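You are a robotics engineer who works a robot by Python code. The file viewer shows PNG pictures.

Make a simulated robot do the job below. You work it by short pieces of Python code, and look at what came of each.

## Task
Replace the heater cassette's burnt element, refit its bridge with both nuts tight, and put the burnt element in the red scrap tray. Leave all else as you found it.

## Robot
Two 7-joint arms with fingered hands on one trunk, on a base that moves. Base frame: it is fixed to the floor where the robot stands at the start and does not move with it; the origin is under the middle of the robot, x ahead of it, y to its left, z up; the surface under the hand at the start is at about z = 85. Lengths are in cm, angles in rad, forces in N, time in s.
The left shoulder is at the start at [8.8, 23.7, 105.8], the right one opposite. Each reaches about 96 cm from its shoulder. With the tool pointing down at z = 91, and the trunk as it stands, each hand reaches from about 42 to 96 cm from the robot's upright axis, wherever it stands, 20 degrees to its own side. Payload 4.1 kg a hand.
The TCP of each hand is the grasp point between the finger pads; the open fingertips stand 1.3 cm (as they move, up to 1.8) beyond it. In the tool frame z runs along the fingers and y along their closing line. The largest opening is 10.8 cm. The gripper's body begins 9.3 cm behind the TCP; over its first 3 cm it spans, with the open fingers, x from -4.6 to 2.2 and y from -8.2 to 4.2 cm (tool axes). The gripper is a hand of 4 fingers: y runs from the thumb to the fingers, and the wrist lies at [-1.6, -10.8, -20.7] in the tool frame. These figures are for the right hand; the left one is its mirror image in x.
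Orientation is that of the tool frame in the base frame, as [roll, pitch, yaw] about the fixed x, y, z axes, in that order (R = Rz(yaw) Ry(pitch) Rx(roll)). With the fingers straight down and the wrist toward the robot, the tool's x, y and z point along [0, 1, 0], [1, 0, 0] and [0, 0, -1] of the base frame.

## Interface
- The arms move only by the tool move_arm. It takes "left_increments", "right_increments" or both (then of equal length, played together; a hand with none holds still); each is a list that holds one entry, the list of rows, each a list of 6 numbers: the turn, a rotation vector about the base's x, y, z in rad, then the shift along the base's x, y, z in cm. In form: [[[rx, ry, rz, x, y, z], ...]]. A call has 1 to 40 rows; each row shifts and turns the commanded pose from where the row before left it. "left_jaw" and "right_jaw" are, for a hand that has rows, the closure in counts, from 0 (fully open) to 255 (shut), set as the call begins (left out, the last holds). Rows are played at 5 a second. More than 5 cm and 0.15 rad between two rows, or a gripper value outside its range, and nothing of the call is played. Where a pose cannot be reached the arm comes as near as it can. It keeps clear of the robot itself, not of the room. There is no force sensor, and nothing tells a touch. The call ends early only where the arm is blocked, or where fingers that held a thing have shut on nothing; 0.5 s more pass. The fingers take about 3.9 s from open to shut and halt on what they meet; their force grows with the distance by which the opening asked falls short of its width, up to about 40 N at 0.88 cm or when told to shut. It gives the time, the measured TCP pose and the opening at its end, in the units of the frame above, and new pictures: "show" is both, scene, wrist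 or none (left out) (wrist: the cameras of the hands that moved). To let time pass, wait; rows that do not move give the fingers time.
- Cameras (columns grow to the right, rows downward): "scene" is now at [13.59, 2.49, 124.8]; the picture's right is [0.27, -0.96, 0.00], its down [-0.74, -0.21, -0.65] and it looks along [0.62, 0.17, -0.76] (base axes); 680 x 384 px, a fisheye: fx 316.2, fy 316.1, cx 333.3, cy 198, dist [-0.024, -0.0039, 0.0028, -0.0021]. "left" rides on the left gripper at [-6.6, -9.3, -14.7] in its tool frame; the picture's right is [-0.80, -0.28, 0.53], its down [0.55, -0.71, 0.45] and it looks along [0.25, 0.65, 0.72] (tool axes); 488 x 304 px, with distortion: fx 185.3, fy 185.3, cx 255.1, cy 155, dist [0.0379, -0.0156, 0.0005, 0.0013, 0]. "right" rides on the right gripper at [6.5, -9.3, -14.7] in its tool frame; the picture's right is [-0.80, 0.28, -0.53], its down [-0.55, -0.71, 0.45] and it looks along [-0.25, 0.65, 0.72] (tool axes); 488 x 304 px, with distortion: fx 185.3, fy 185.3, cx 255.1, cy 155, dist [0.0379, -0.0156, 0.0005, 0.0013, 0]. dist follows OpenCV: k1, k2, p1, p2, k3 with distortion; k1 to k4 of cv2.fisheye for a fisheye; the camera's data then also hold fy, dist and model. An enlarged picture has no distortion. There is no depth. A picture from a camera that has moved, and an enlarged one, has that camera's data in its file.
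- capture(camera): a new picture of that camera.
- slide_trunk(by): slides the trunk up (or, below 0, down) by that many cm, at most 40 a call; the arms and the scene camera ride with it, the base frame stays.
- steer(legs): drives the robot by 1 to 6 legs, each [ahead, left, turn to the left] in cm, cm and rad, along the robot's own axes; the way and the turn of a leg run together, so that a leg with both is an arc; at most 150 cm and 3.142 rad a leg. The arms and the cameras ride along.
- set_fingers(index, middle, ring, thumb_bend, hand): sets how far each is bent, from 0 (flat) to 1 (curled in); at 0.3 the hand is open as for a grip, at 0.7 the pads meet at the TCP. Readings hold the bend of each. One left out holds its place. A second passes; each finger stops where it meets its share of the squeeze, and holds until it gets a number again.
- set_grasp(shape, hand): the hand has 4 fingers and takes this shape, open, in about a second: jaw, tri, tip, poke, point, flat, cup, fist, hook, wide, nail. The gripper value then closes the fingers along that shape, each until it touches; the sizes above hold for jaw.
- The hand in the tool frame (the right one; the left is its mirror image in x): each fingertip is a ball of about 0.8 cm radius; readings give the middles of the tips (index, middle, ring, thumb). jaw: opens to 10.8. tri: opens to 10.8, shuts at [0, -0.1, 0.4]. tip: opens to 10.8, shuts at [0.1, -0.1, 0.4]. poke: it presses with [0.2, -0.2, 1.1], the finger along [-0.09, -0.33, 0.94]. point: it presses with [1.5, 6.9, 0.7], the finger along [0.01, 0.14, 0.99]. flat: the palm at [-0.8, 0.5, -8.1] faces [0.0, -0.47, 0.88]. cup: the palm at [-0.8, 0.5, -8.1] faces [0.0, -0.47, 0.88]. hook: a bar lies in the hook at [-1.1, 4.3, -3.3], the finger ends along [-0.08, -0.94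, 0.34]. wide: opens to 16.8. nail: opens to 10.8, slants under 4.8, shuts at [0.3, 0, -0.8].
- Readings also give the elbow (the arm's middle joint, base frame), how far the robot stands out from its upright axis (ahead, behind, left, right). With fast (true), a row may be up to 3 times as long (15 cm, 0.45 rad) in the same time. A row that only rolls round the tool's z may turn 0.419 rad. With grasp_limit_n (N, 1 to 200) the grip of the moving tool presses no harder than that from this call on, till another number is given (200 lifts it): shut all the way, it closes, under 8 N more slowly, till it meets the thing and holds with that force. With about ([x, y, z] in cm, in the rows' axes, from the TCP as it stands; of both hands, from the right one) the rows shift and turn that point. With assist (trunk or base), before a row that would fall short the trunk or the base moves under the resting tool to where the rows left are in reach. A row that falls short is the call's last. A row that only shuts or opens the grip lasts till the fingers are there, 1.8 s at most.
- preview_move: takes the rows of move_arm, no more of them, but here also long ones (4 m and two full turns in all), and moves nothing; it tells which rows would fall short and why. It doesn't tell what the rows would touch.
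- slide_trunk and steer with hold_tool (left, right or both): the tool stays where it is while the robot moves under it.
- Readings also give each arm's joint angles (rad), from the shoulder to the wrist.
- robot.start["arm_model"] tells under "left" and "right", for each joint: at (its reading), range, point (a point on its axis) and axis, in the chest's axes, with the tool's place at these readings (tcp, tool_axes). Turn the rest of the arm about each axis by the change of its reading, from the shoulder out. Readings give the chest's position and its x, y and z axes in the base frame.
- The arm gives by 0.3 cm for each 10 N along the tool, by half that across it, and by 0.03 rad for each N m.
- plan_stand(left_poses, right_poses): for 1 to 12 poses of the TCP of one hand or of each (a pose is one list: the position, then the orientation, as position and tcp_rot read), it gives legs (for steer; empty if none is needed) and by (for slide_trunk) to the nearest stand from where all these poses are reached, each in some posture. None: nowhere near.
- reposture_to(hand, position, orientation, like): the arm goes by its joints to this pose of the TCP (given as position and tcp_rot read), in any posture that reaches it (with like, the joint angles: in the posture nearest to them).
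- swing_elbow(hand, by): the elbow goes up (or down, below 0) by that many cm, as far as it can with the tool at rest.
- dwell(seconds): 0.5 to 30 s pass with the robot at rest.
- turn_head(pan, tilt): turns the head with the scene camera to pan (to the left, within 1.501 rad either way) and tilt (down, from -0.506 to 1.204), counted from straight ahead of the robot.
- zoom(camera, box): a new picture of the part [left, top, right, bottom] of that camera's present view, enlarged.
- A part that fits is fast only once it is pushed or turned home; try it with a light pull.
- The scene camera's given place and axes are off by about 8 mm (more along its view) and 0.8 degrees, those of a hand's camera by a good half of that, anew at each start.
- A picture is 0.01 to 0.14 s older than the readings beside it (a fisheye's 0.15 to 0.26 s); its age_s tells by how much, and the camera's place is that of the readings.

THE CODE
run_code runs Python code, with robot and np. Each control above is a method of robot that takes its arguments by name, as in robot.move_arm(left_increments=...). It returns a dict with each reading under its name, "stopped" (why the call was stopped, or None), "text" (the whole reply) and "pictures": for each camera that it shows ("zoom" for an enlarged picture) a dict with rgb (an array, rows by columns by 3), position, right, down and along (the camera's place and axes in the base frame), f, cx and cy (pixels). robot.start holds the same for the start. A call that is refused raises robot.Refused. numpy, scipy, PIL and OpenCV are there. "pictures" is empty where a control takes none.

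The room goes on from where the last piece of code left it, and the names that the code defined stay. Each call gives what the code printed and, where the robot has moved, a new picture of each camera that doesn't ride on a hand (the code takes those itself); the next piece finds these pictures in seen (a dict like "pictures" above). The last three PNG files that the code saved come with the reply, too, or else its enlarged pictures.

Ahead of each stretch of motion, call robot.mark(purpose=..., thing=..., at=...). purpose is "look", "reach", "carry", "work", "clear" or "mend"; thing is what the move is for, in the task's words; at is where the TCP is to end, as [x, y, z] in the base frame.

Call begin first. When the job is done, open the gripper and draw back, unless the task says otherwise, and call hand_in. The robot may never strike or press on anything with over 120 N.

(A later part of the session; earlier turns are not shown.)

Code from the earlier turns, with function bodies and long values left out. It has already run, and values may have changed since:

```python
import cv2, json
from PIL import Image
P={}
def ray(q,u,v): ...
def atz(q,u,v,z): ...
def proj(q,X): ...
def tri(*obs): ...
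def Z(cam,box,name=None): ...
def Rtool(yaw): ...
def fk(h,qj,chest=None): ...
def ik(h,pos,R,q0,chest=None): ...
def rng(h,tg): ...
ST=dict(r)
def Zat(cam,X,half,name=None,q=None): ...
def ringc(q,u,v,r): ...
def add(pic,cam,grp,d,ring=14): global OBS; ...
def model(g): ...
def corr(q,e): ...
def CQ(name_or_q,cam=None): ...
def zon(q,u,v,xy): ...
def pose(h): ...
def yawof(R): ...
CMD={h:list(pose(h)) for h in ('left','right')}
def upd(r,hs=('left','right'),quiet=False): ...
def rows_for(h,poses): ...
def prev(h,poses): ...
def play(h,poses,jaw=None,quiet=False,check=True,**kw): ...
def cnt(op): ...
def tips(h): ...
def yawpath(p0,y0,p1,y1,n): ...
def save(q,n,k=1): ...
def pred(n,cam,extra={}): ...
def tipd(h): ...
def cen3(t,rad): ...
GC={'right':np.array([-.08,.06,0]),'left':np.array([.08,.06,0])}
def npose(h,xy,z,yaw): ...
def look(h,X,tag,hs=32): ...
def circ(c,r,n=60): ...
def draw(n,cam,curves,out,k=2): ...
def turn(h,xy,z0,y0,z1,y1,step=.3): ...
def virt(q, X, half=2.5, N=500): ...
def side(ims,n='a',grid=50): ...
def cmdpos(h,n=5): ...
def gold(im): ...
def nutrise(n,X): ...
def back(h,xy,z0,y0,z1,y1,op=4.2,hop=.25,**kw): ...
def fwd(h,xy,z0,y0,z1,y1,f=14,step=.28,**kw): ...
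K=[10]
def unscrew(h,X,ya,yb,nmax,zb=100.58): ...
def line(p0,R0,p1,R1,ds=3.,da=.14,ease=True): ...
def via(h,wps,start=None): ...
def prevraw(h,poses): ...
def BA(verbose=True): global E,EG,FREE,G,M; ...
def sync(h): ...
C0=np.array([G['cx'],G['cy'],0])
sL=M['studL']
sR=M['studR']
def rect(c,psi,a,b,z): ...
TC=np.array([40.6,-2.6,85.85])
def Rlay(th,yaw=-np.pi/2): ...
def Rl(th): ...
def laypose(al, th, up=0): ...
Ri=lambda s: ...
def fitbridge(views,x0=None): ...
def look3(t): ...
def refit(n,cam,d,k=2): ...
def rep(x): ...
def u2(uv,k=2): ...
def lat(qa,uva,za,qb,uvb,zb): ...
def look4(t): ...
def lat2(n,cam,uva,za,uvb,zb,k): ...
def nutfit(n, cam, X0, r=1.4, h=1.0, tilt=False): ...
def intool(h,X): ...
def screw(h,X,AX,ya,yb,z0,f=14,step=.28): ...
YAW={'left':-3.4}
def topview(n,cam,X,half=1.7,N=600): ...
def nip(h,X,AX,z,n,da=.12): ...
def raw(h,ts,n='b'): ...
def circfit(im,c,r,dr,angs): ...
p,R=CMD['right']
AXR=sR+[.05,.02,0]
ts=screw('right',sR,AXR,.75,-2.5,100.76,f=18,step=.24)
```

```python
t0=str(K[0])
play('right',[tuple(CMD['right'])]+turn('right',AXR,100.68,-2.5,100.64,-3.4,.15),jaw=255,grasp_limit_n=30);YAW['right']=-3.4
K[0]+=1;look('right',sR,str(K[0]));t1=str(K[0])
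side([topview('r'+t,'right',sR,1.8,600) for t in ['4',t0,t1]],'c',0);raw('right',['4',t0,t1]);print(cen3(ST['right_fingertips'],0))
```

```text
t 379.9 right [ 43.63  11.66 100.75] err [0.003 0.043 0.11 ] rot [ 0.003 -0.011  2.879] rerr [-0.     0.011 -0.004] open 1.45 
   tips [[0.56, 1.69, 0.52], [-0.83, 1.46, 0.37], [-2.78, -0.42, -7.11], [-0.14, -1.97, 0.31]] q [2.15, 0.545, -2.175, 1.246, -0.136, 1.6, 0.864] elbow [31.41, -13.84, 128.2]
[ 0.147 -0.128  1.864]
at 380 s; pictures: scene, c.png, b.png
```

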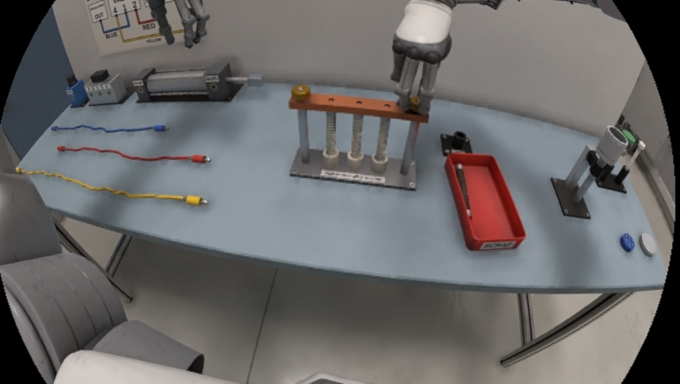

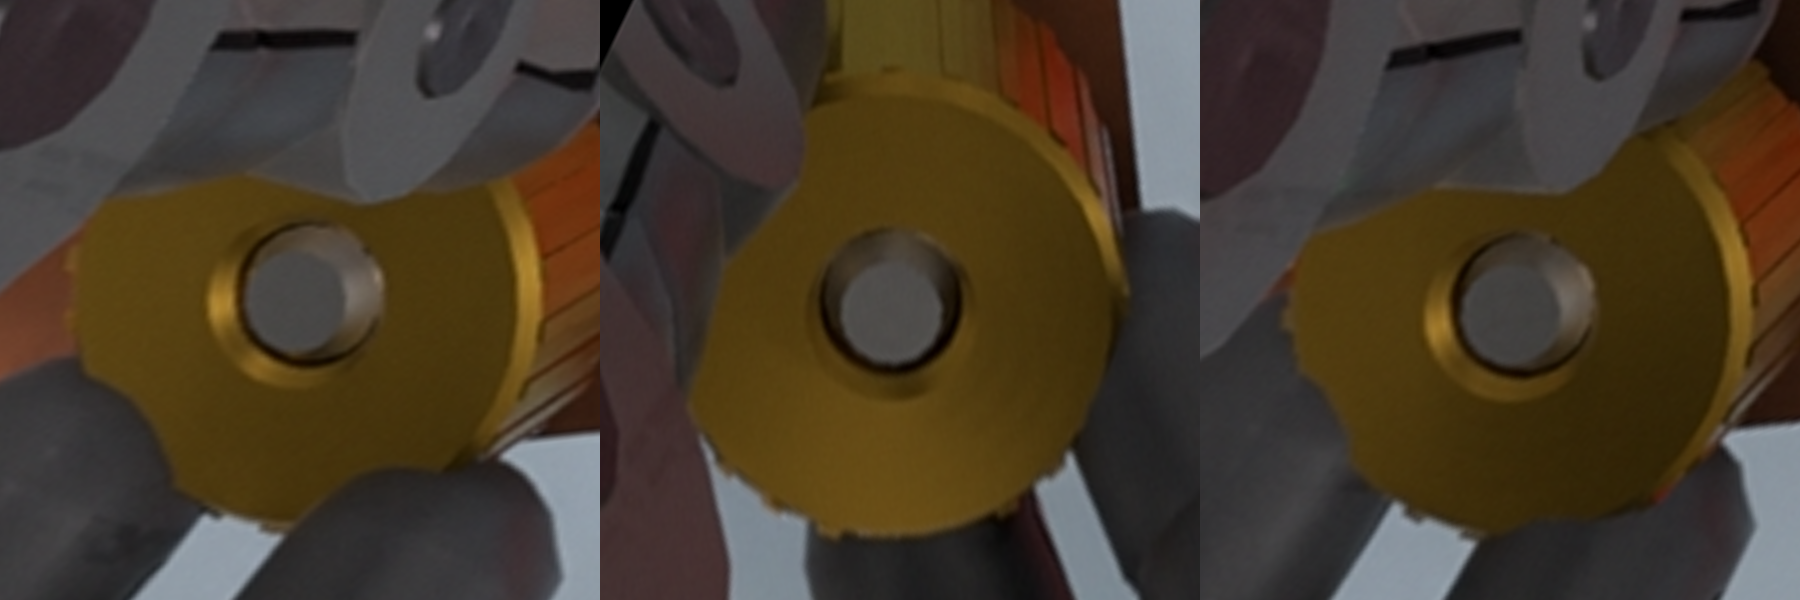

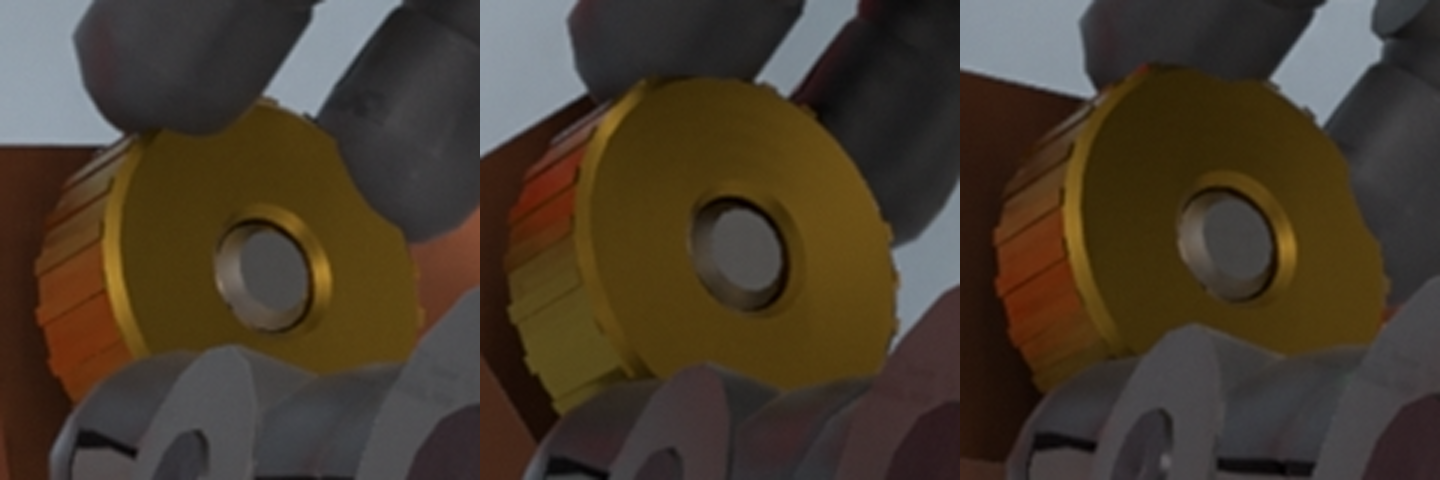

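```python
nip('right',sR,AXR,100.64,3,.12)
raw('right',range(K[0]-3,K[0]+1))
```

```text
t 380.7 right [ 43.62  11.74 100.6 ] err [-0.004  0.118 -0.04 ] rot [ 0.001 -0.01   2.76 ] rerr [ 0.003  0.009 -0.003] open 1.3 
   tips [[1.13, 1.37, 0.41], [-0.83, 1.62, 0.52], [-2.78, -0.42, -7.11], [-0.14, -1.97, 0.31]] q [2.154, 0.576, -2.18, 1.286, -0.103, 1.529, 0.951] elbow [31.13, -15.25, 128.5]
t 381.4 right [ 43.6   11.53 100.6 ] err [-0.021 -0.097 -0.04 ] rot [ 0.009 -0.012  2.644] rerr [-0.002  0.014  0.001] open 1.34 
   tips [[1.13, 1.37, 0.41], [-1.15, 1.52, 0.44], [-2.78, -0.42, -7.11], [-0.14, -1.97, 0.31]] q [2.143, 0.613, -2.155, 1.325, -0.103, 1.463, 1.058] elbow [31.07, -16.45, 128.32]
t 382.1 right [ 43.79  11.79 100.64] err [0.171 0.157 0.   ] rot [ 0.    -0.01   2.518] rerr [ 0.006  0.008 -0.005] open 1.22 
   tips [[1.7, 1.03, 0.36], [-1.27, 1.26, 0.34], [-2.78, -0.42, -7.11], [-0.02, -1.83, 0.25]] q [2.15, 0.651, -2.162, 1.379, -0.079, 1.368, 1.141] elbow [30.7, -17.77, 128.94]
at 382 s; pictures: scene, c.png, a.png, b.png
```

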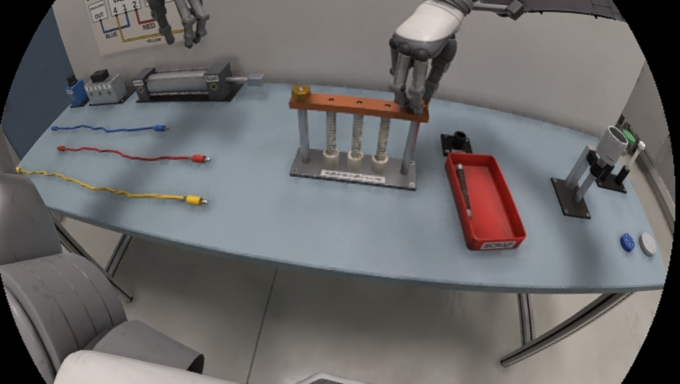

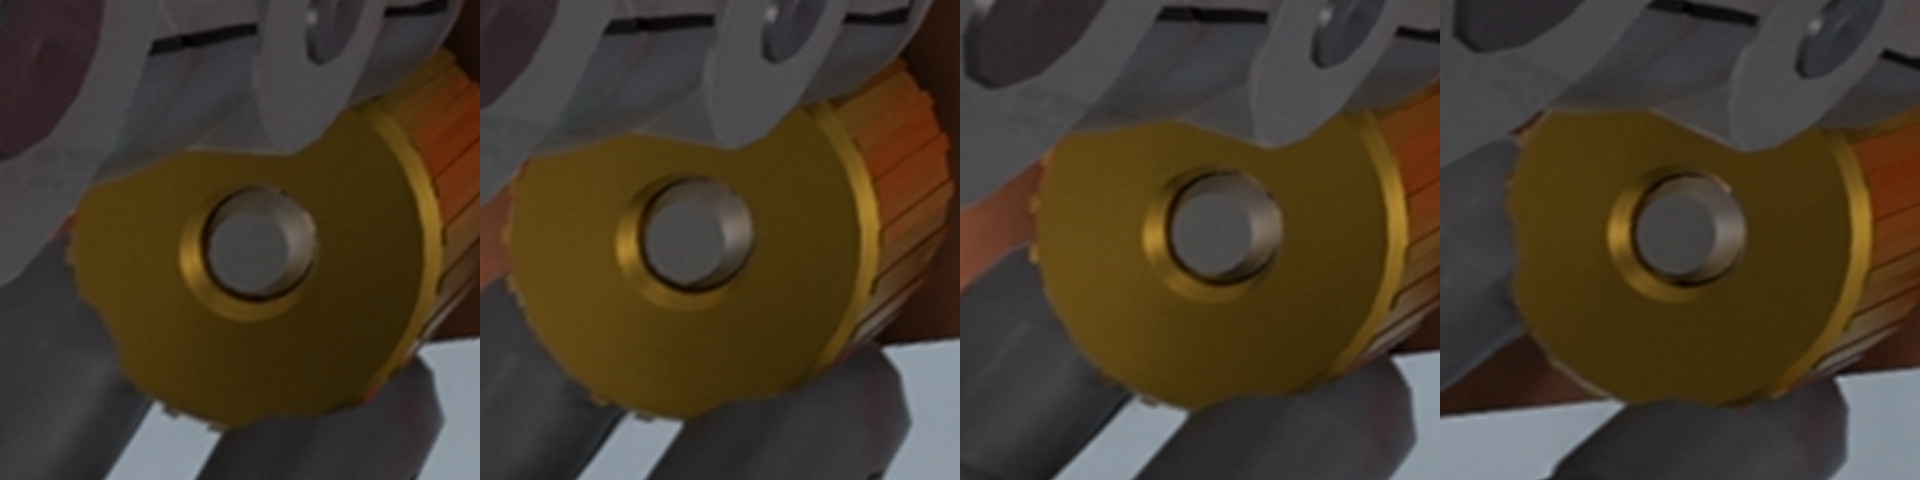

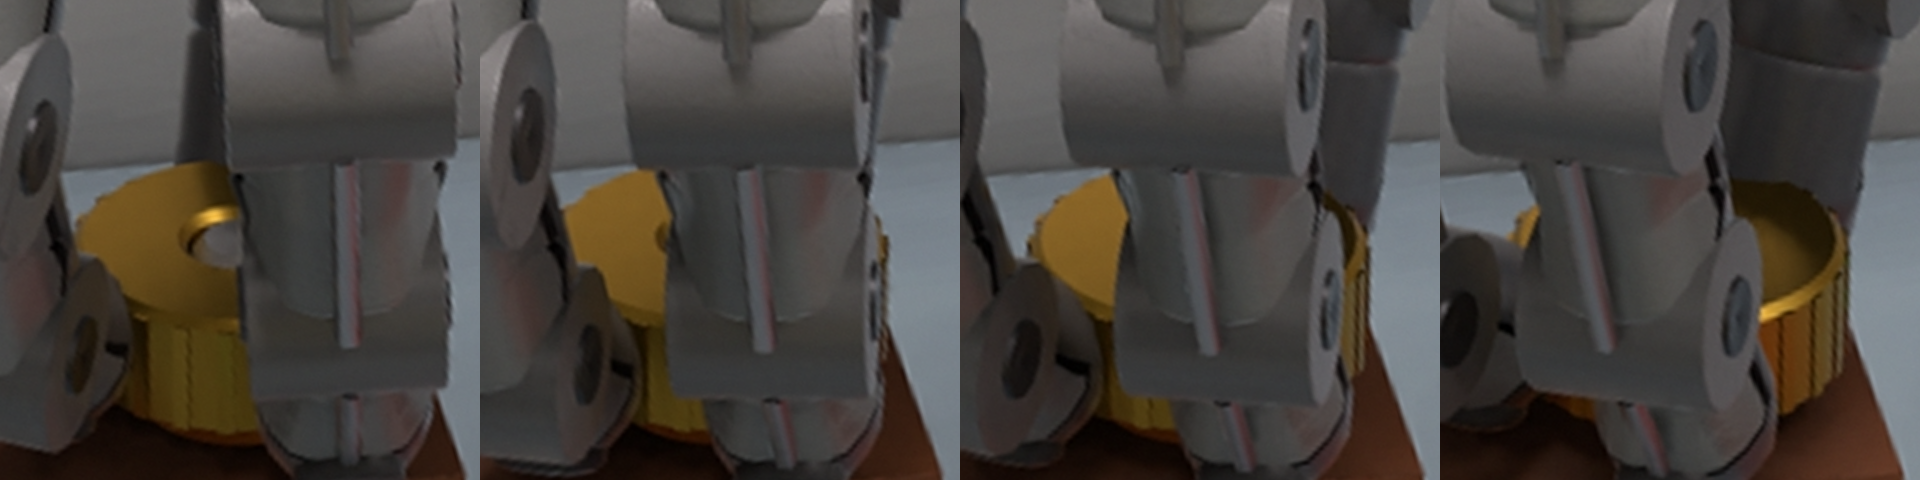

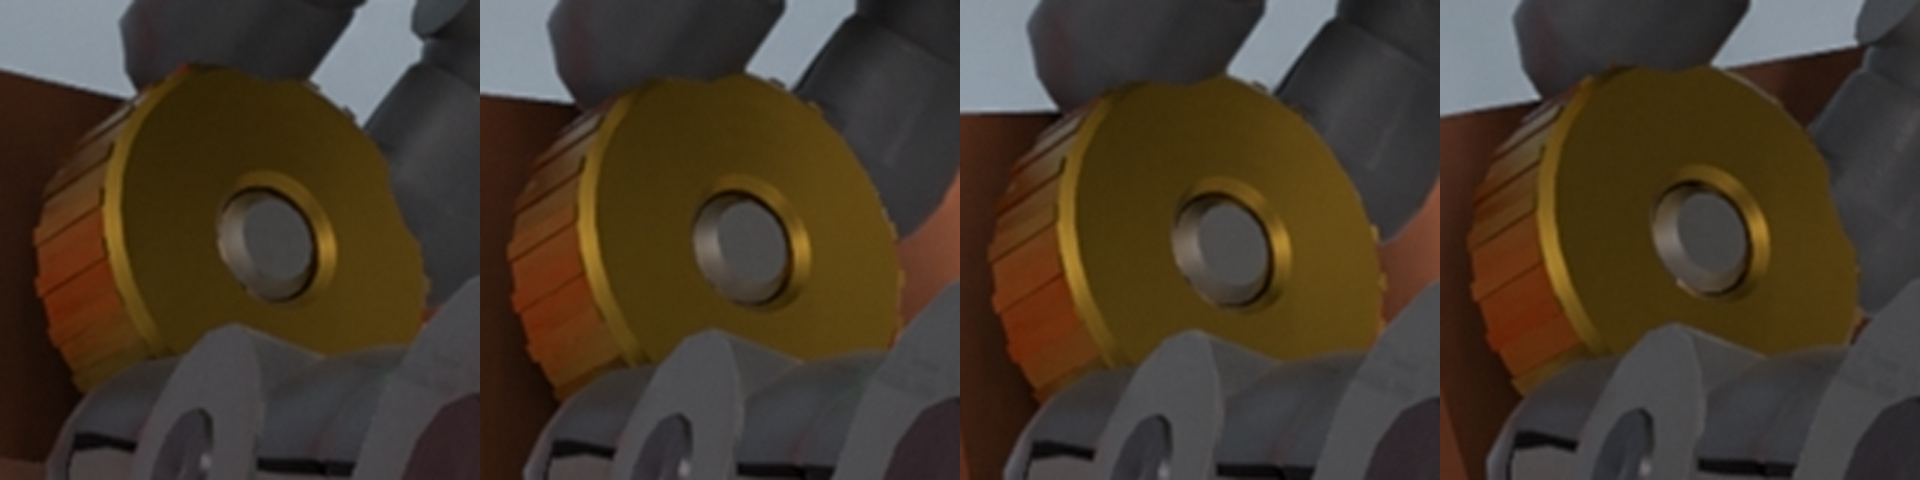

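```python
nip('right',sR,AXR,100.68,3,.14)
raw('right',range(K[0]-3,K[0]+1))
```

```text
t 382.8 right [ 43.67  11.73 100.66] err [ 0.053  0.09  -0.02 ] rot [ 0.004 -0.01   2.382] rerr [ 0.004  0.01  -0.001] open 1.21 
   tips [[1.07, 1.44, 0.44], [-0.59, 1.53, 0.46], [-2.78, -0.42, -7.11], [-0.1, -1.98, 0.3]] q [2.162, 0.686, -2.173, 1.438, -0.052, 1.272, 1.236] elbow [29.96, -18.94, 129.51]
t 383.5 right [ 43.57  11.68 100.6 ] err [-0.047  0.033 -0.08 ] rot [ 0.    -0.011  2.244] rerr [0.008 0.007 0.001] open 1.39 
   tips [[0.7, 1.54, 0.5], [-0.84, 1.49, 0.45], [-2.78, -0.42, -7.11], [-0.1, -1.98, 0.3]] q [2.178, 0.724, -2.187, 1.503, -0.033, 1.164, 1.326] elbow [29.52, -19.93, 130.19]
t 384.2 right [ 43.57  11.67 100.61] err [-0.047  0.016 -0.07 ] rot [ 0.001 -0.013  2.104] rerr [0.01  0.007 0.001] open 1.39 
   tips [[0.7, 1.54, 0.5], [-0.9, 1.5, 0.53], [-2.78, -0.42, -7.11], [-0.1, -1.98, 0.3]] q [2.199, 0.761, -2.203, 1.569, -0.014, 1.054, 1.421] elbow [28.32, -21.36, 131.07]
at 384 s; pictures: scene, c.png, a.png, b.png
```

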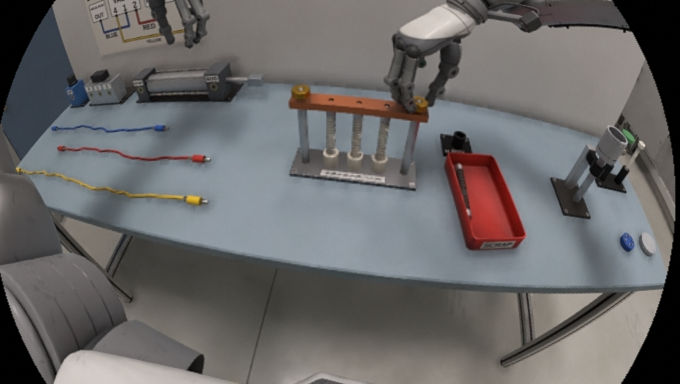

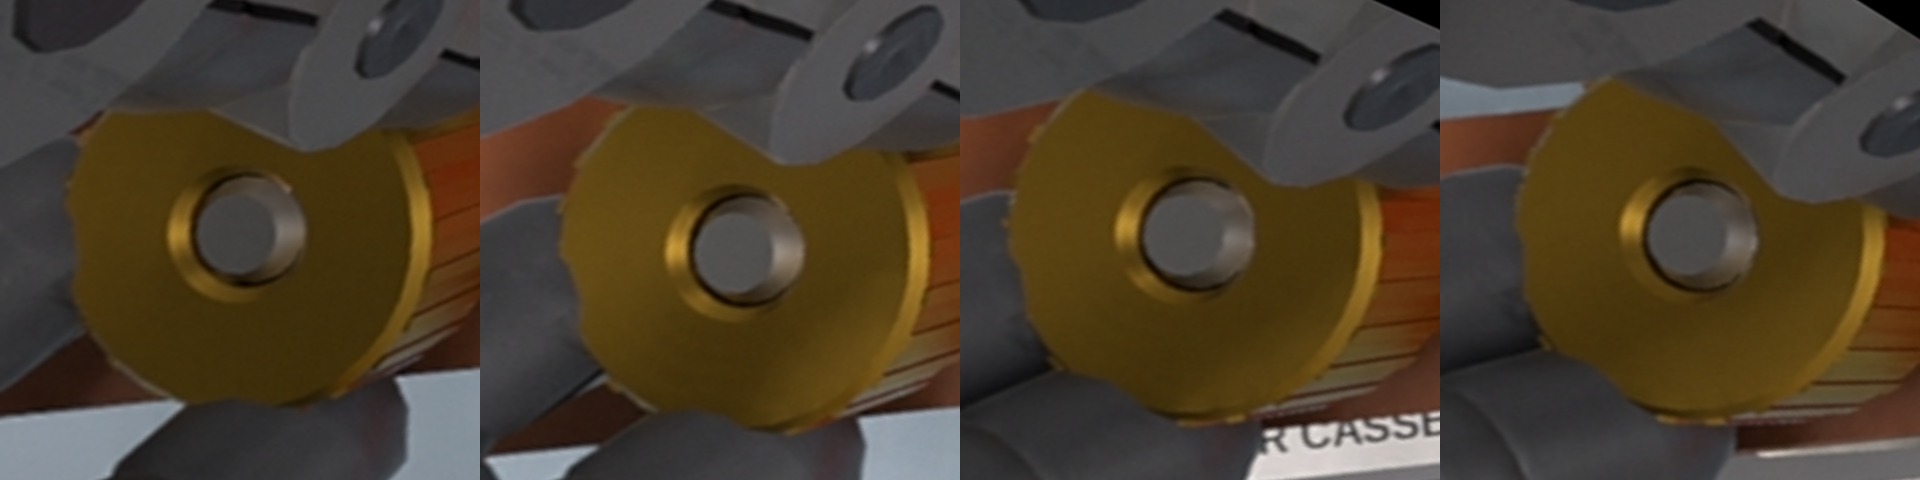

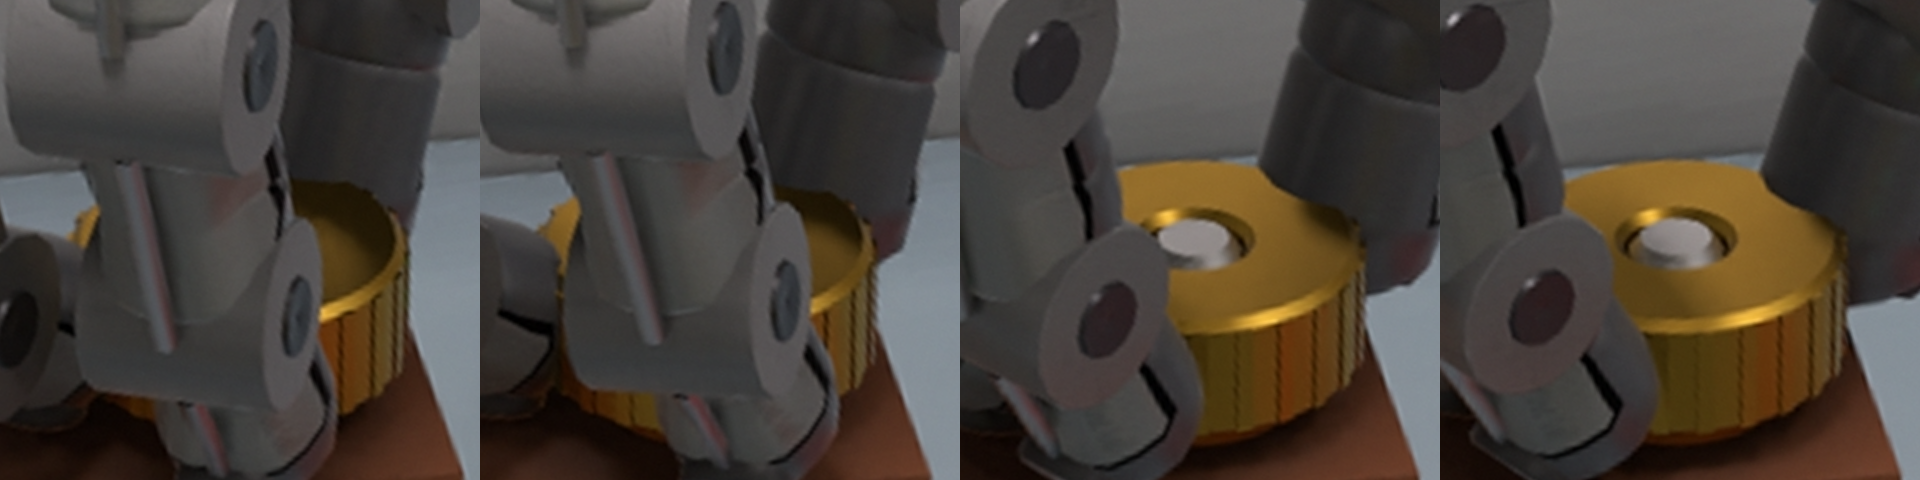

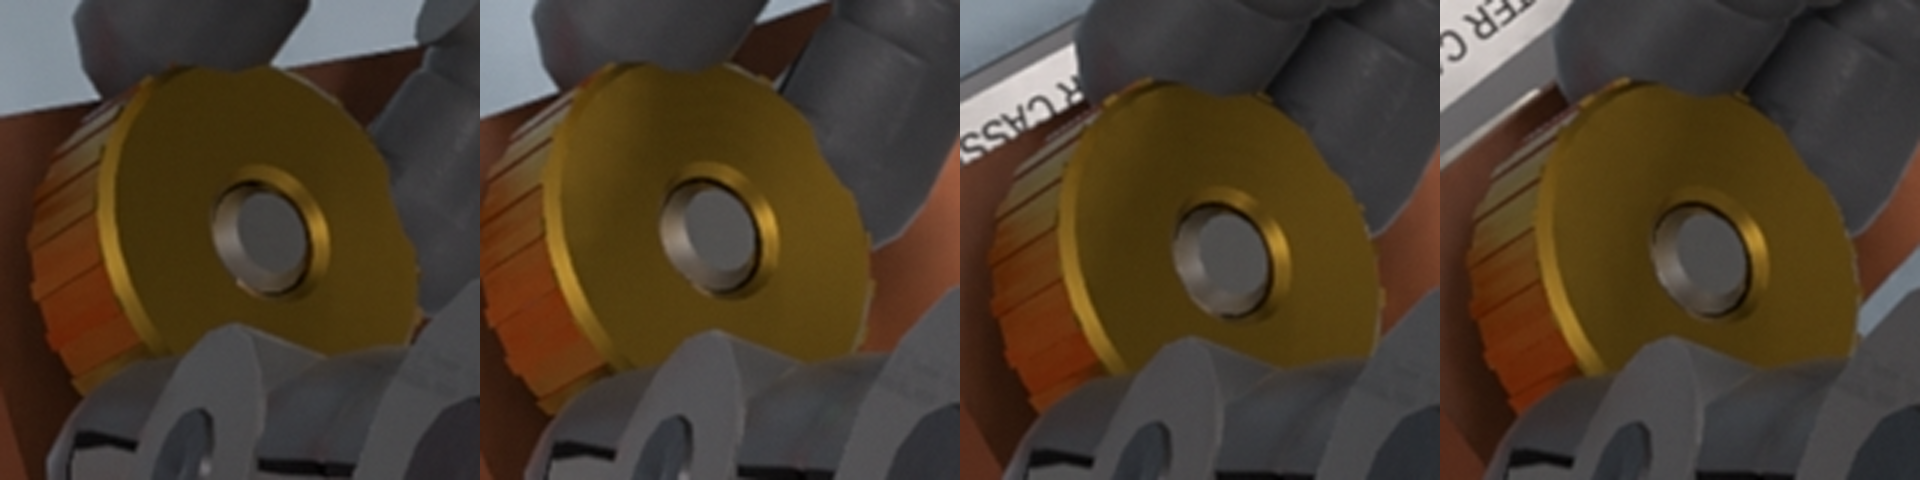

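```python
nip('right',sR,AXR,100.72,3,.12)
raw('right',range(K[0]-3,K[0]+1))
```

```text
t 385.0 right [ 43.7   11.76 100.53] err [ 0.082  0.101 -0.19 ] rot [ 0.001 -0.01   1.977] rerr [ 0.008  0.005 -0.006] open 1.5 
   tips [[0.34, 1.63, 0.52], [-1.31, 1.09, 0.32], [-2.78, -0.42, -7.11], [-0.08, -1.86, 0.33]] q [2.224, 0.789, -2.224, 1.625, -0.002, 0.955, 1.506] elbow [27.61, -22.46, 131.63]
t 385.7 right [ 43.73  11.75 100.52] err [ 0.11   0.085 -0.2  ] rot [ 0.003 -0.013  1.865] rerr [0.011 0.007 0.002] open 1.44 
   tips [[0.44, 1.74, 0.49], [-1.31, 1.09, 0.32], [-2.78, -0.42, -7.11], [-0.08, -1.86, 0.33]] q [2.243, 0.808, -2.243, 1.672, 0.012, 0.869, 1.581] elbow [26.89, -22.87, 132.45]
t 386.5 right [ 44.08  11.73 100.52] err [ 0.458  0.059 -0.2  ] rot [ 0.003 -0.01   1.736] rerr [ 0.009  0.005 -0.007] open 1.17 
   tips [[1.48, 1.29, 0.35], [-0.71, 1.29, 0.45], [-2.78, -0.42, -7.11], [-0.08, -1.86, 0.33]] q [2.276, 0.829, -2.269, 1.73, 0.023, 0.763, 1.67] elbow [25.95, -23.05, 132.77]
at 387 s; pictures: scene, c.png, a.png, b.png
```

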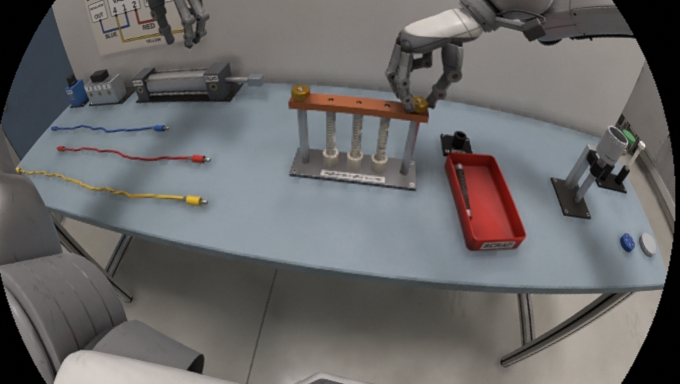

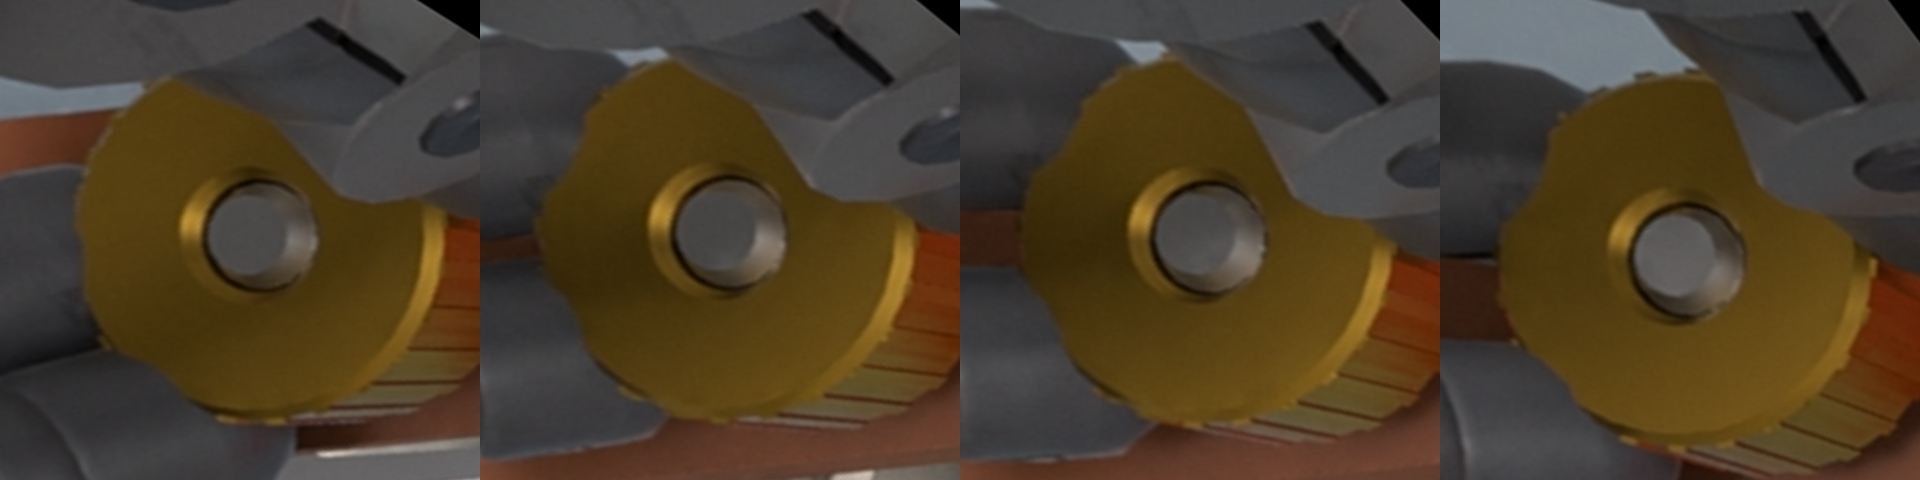

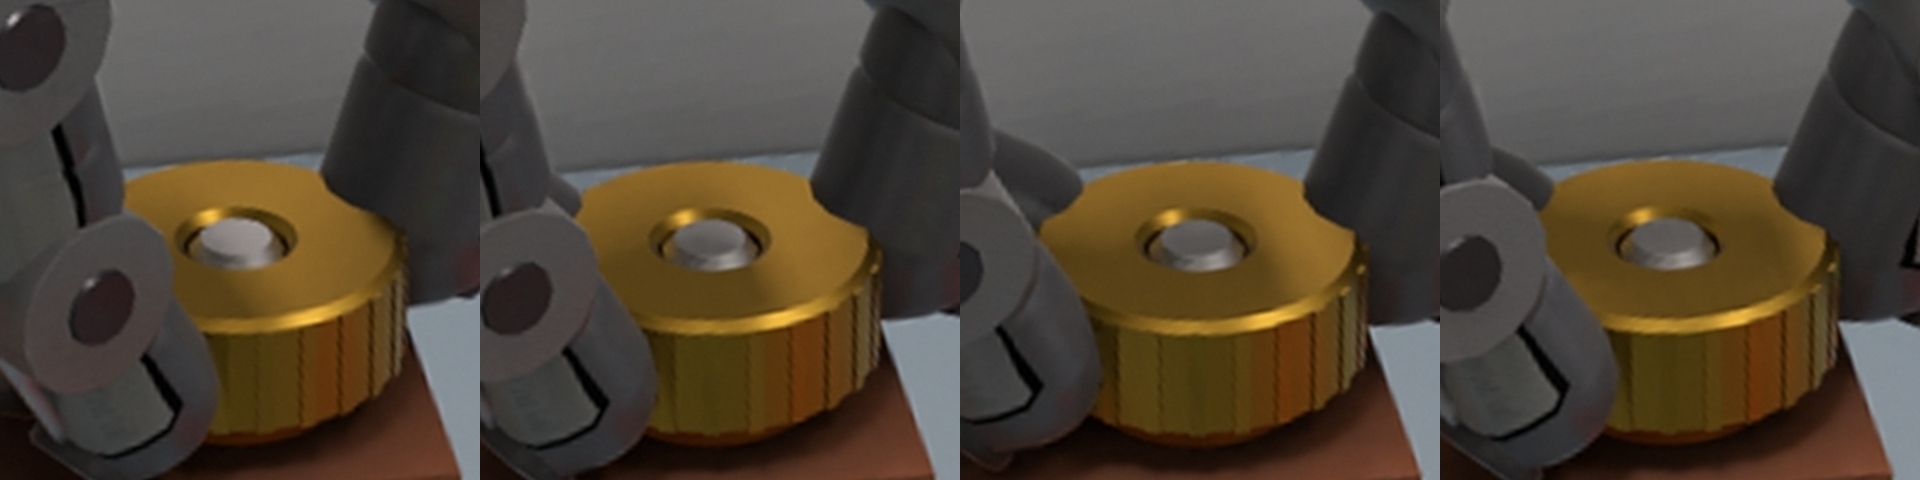

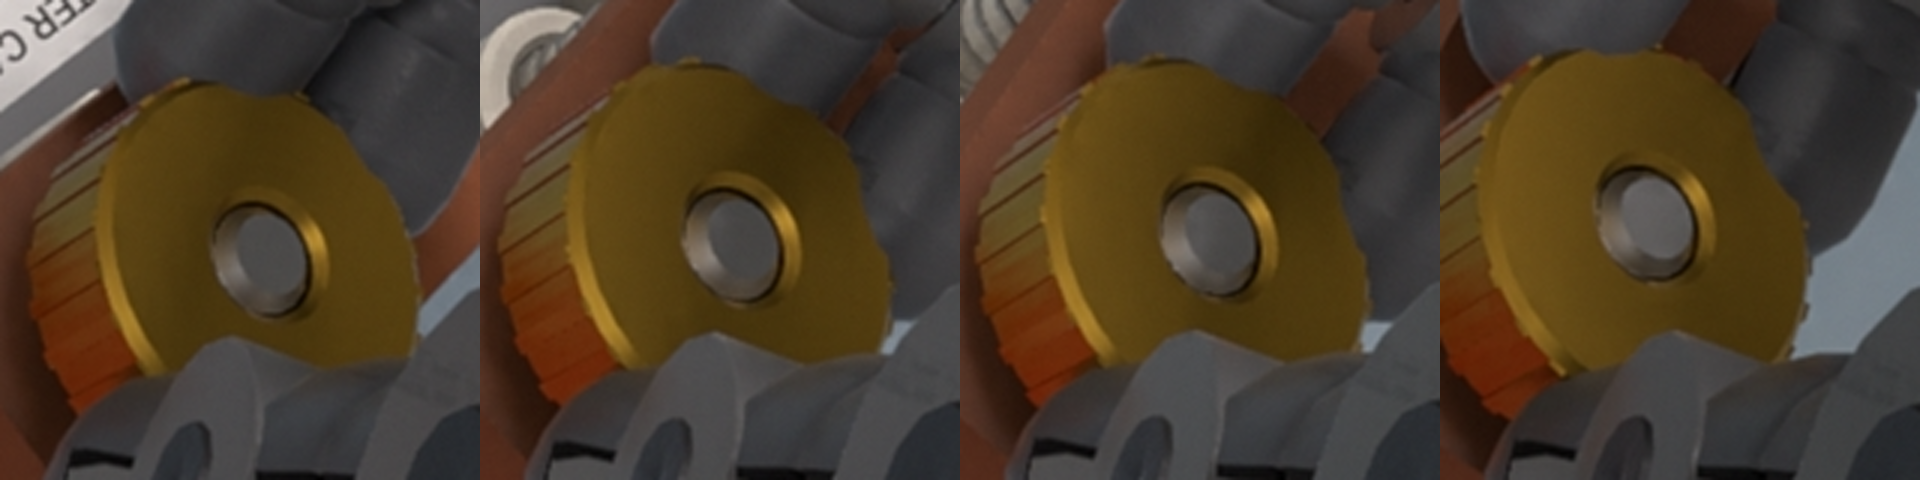

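```python
side([virt(CQ(n,'scene'),sR,.9,480) for n in ['z2b','s6','s104','s114']],grid=0)
side([topview('r'+t,'right',sR,.9,480) for t in ['4','105','108','114']],'c',0)
```

```text
at 387 s; pictures: a.png, c.png
```

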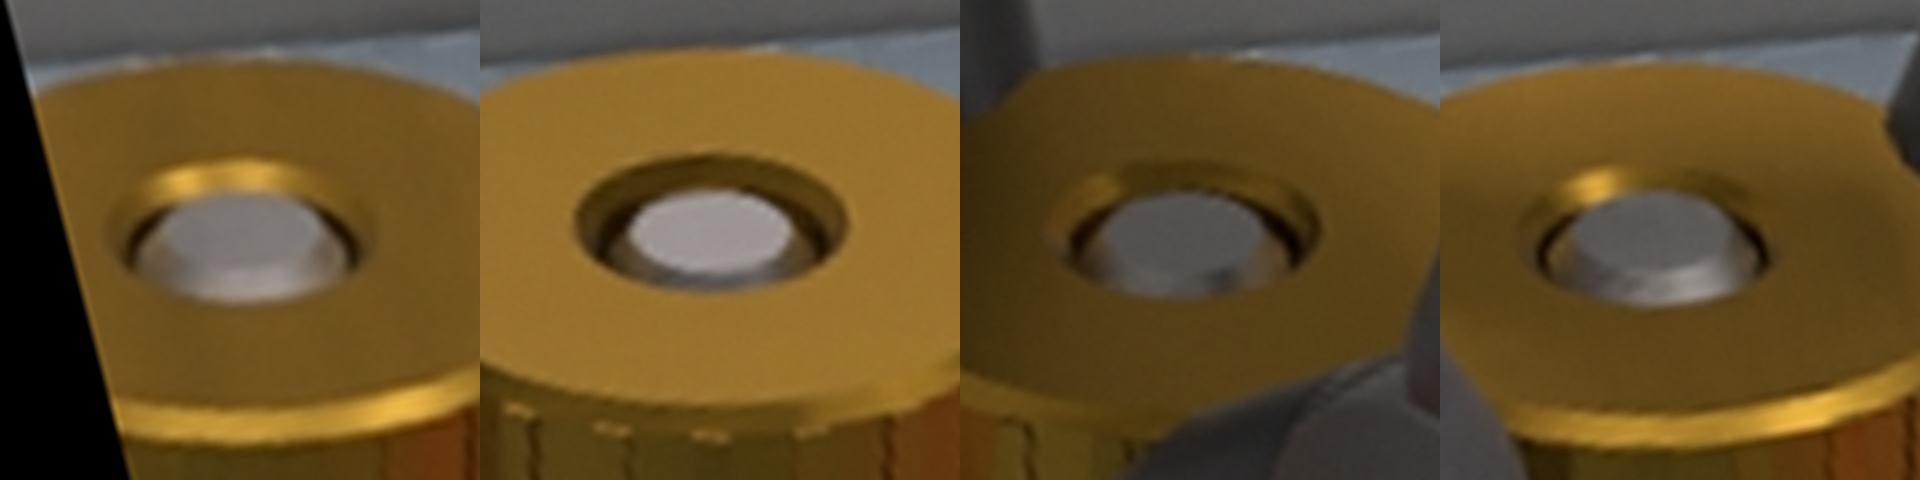

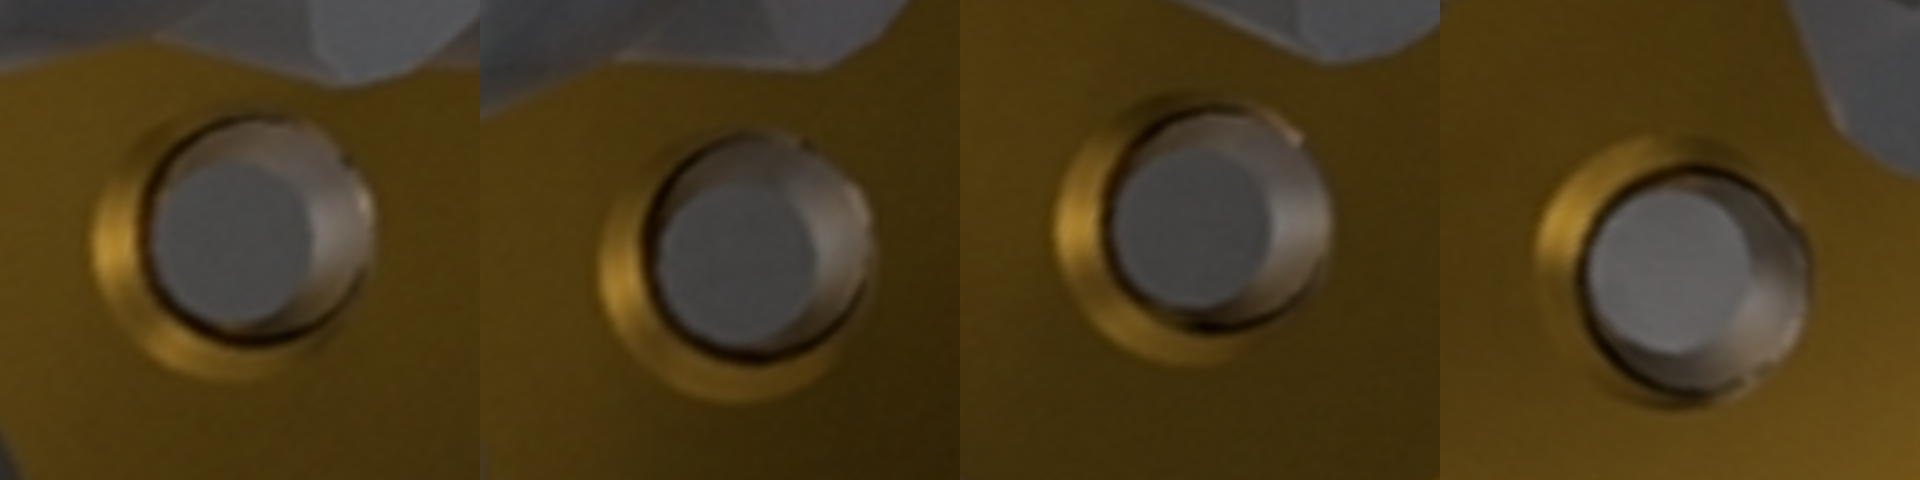

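```python
p,R=CMD['right']
robot.mark(purpose='clear',thing='right bridge nut',at=[41,-8,107])
pp=[(p,R),(p+[0,0,1.2],R),(p+[0,0,3],R)]+yawpath(p+[0,0,3],YAW['right'],[41,-8,107],-3.5,8)
play('right',pp,jaw=cnt(5))
save(Zat('scene',C0+[0,0,93],74,'sF1'),'a');save(Zat('scene',TC+[3,0,2],66,'sF2'),'b')
Zat('scene',sL,32,'sFL');Zat('scene',sR,32,'sFR')
side([virt(CQ('s83','scene'),sL,2,480),virt(CQ('sFL','scene'),sL,2,480),virt(CQ('s114','scene'),sR,2,480),virt(CQ('sFR','scene'),sR,2,480)],'c',0)
```

```text
t 390.4 right [ 41.22  -8.04 107.09] err [ 0.22 -0.04  0.09] rot [-0.005 -0.007  2.781] rerr [ 0.007  0.004 -0.002] open 5.16 
   tips [[0.95, 3.3, 0.46], [-0.88, 3.38, 0.36], [-2.72, -0.8, -6.07], [-0.32, -3.42, 0.25]] q [2.164, 1.03, -2.108, 1.454, -0.365, 1.754, 0.902] elbow [24.87, -30.67, 129.87]
at 390 s; pictures: scene, a.png, b.png, c.png
```

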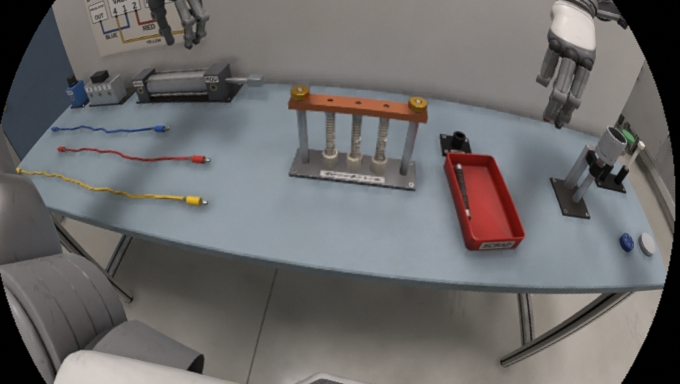

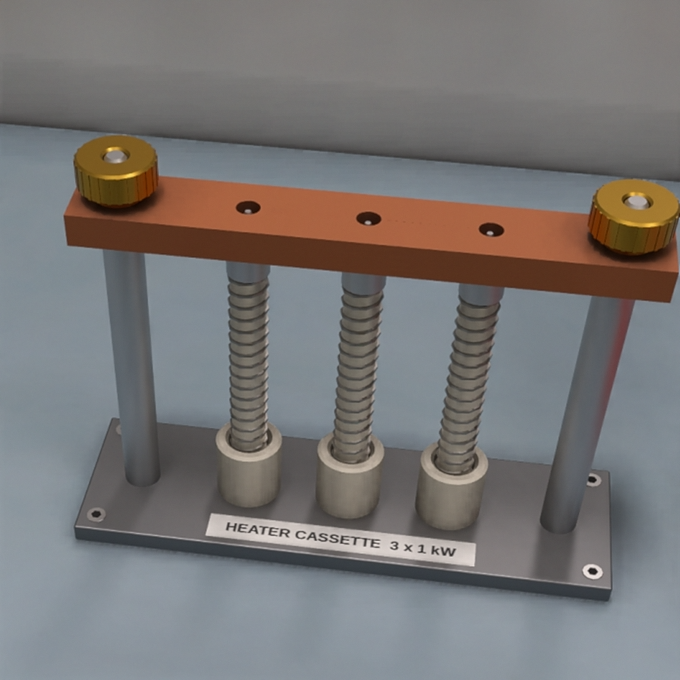

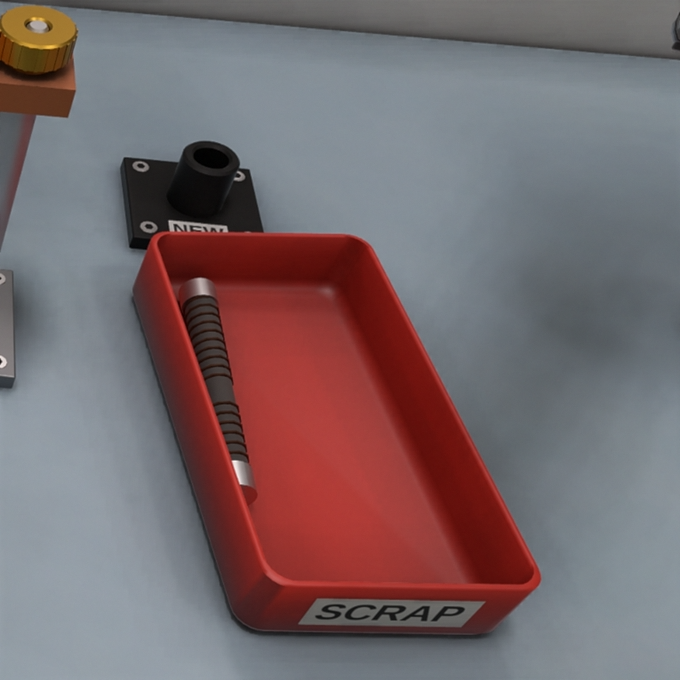

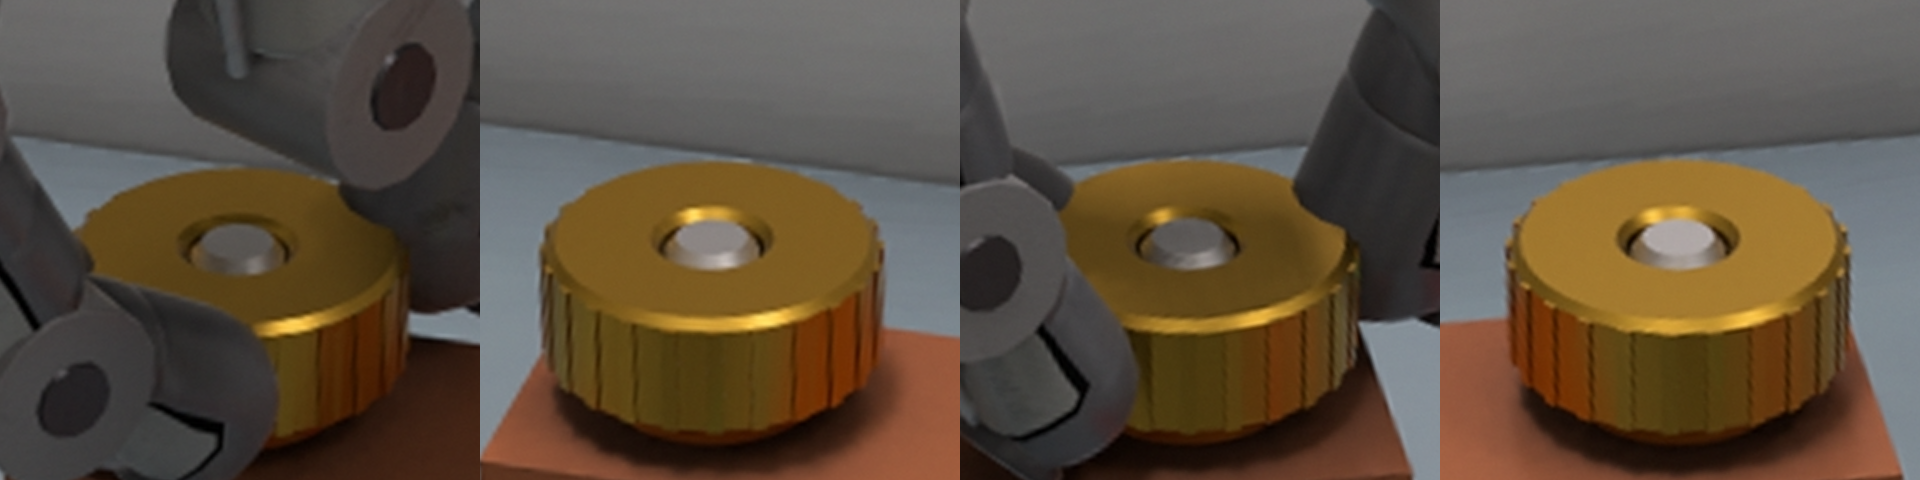

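```python
side([virt(CQ(n,'scene'),sR,.9,480) for n in ['z2b','s111','s114','sFR']],grid=0)
side([virt(CQ(n,'scene'),sL,.9,480) for n in ['s21','s69','s83','sFL']],'b',grid=0)
def protr(n,X):
    im=virt(CQ(n,'scene'),X,.9,720).astype(float);b=im[...,2]/(im[...,0]+5)
    m=(b>.6).astype(np.uint8);nl,lab,st,ce=cv2.connectedComponentsWithStats(m);i=lab[360,350];cx=int(ce[i][0]);cy=int(ce[i][1])
    col=im[:,cx-25:cx+25].mean(1);bl=col[:,2]
    def edge(y0,y1):
        g=np.abs(np.gradient(bl))[y0:y1];k=g.argmax();w=g[max(0,k-10):k+11];return y0+max(0,k-10)+(w*np.arange(len(w))).sum()/w.sum()
    top=edge(cy-115,cy-60);bot=edge(cy+70,cy+110);far=edge(cy-330,cy-240)
    return round((bot-top)/400/.86,4),round((top-far)/400/.86,4)
for n in ['z2b','s6','s9','s104','s110','s111','s112','s113','s114','sFR']:print(n,protr(n,sR))
for n in ['z1b','s21','s22','s69','s82','s83','s84','sFL']:print(n,protr(n,sL))
def unroll(n,X):
    q=CQ(n,'scene');im=virt(q,X,2,800);m=gold(im);ys,xs=np.nonzero(m)
    b=im[...,2]/(im[...,0]+5.);nl,lab,st,ce=cv2.connectedComponentsWithStats((b>.6).astype(np.uint8));cx=ce[lab[400,395]][0]
    a=np.radians(np.linspace(-70,70,1400));U=(cx+280*np.sin(a))[None,:].repeat(120,0);V=(400+140*np.cos(a))[None,:]+np.linspace(20,170,120)[:,None]
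    return cv2.remap(im,U.astype(np.float32),V.astype(np.float32),cv2.INTER_CUBIC)
Image.fromarray(np.clip(np.concatenate([unroll(n,sR) for n in ['s110','s111','s112','s113','s114','sFR']],0)*1.8,0,255).astype(np.uint8)).save('c.png')
```

```text
z2b (0.5051, 0.5422)
s6 (0.4696, 0.5935)
s9 (0.4217, 0.6509)
s104 (0.4616, 0.5913)
Traceback (most recent call last):
  File "code101", line 12, in <module>
    for n in ['z2b','s6','s9','s104','s110','s111','s112','s113','s114','sFR']:print(n,protr(n,sR))
                                                                                       ~~~~~^^^^^^
  File "code101", line 10, in protr
    top=edge(cy-115,cy-60);bot=edge(cy+70,cy+110);far=edge(cy-330,cy-240)
                                                      ~~~~^^^^^^^^^^^^^^^
  File "code101", line 9, in edge
    g=np.abs(np.gradient(bl))[y0:y1];k=g.argmax();w=g[max(0,k-10):k+11];return y0+max(0,k-10)+(w*np.arange(len(w))).sum()/w.sum()
                                       ~~~~~~~~^^
ValueError: attempt to get argmax of an empty sequence
at 390 s; pictures: a.png, b.png
```

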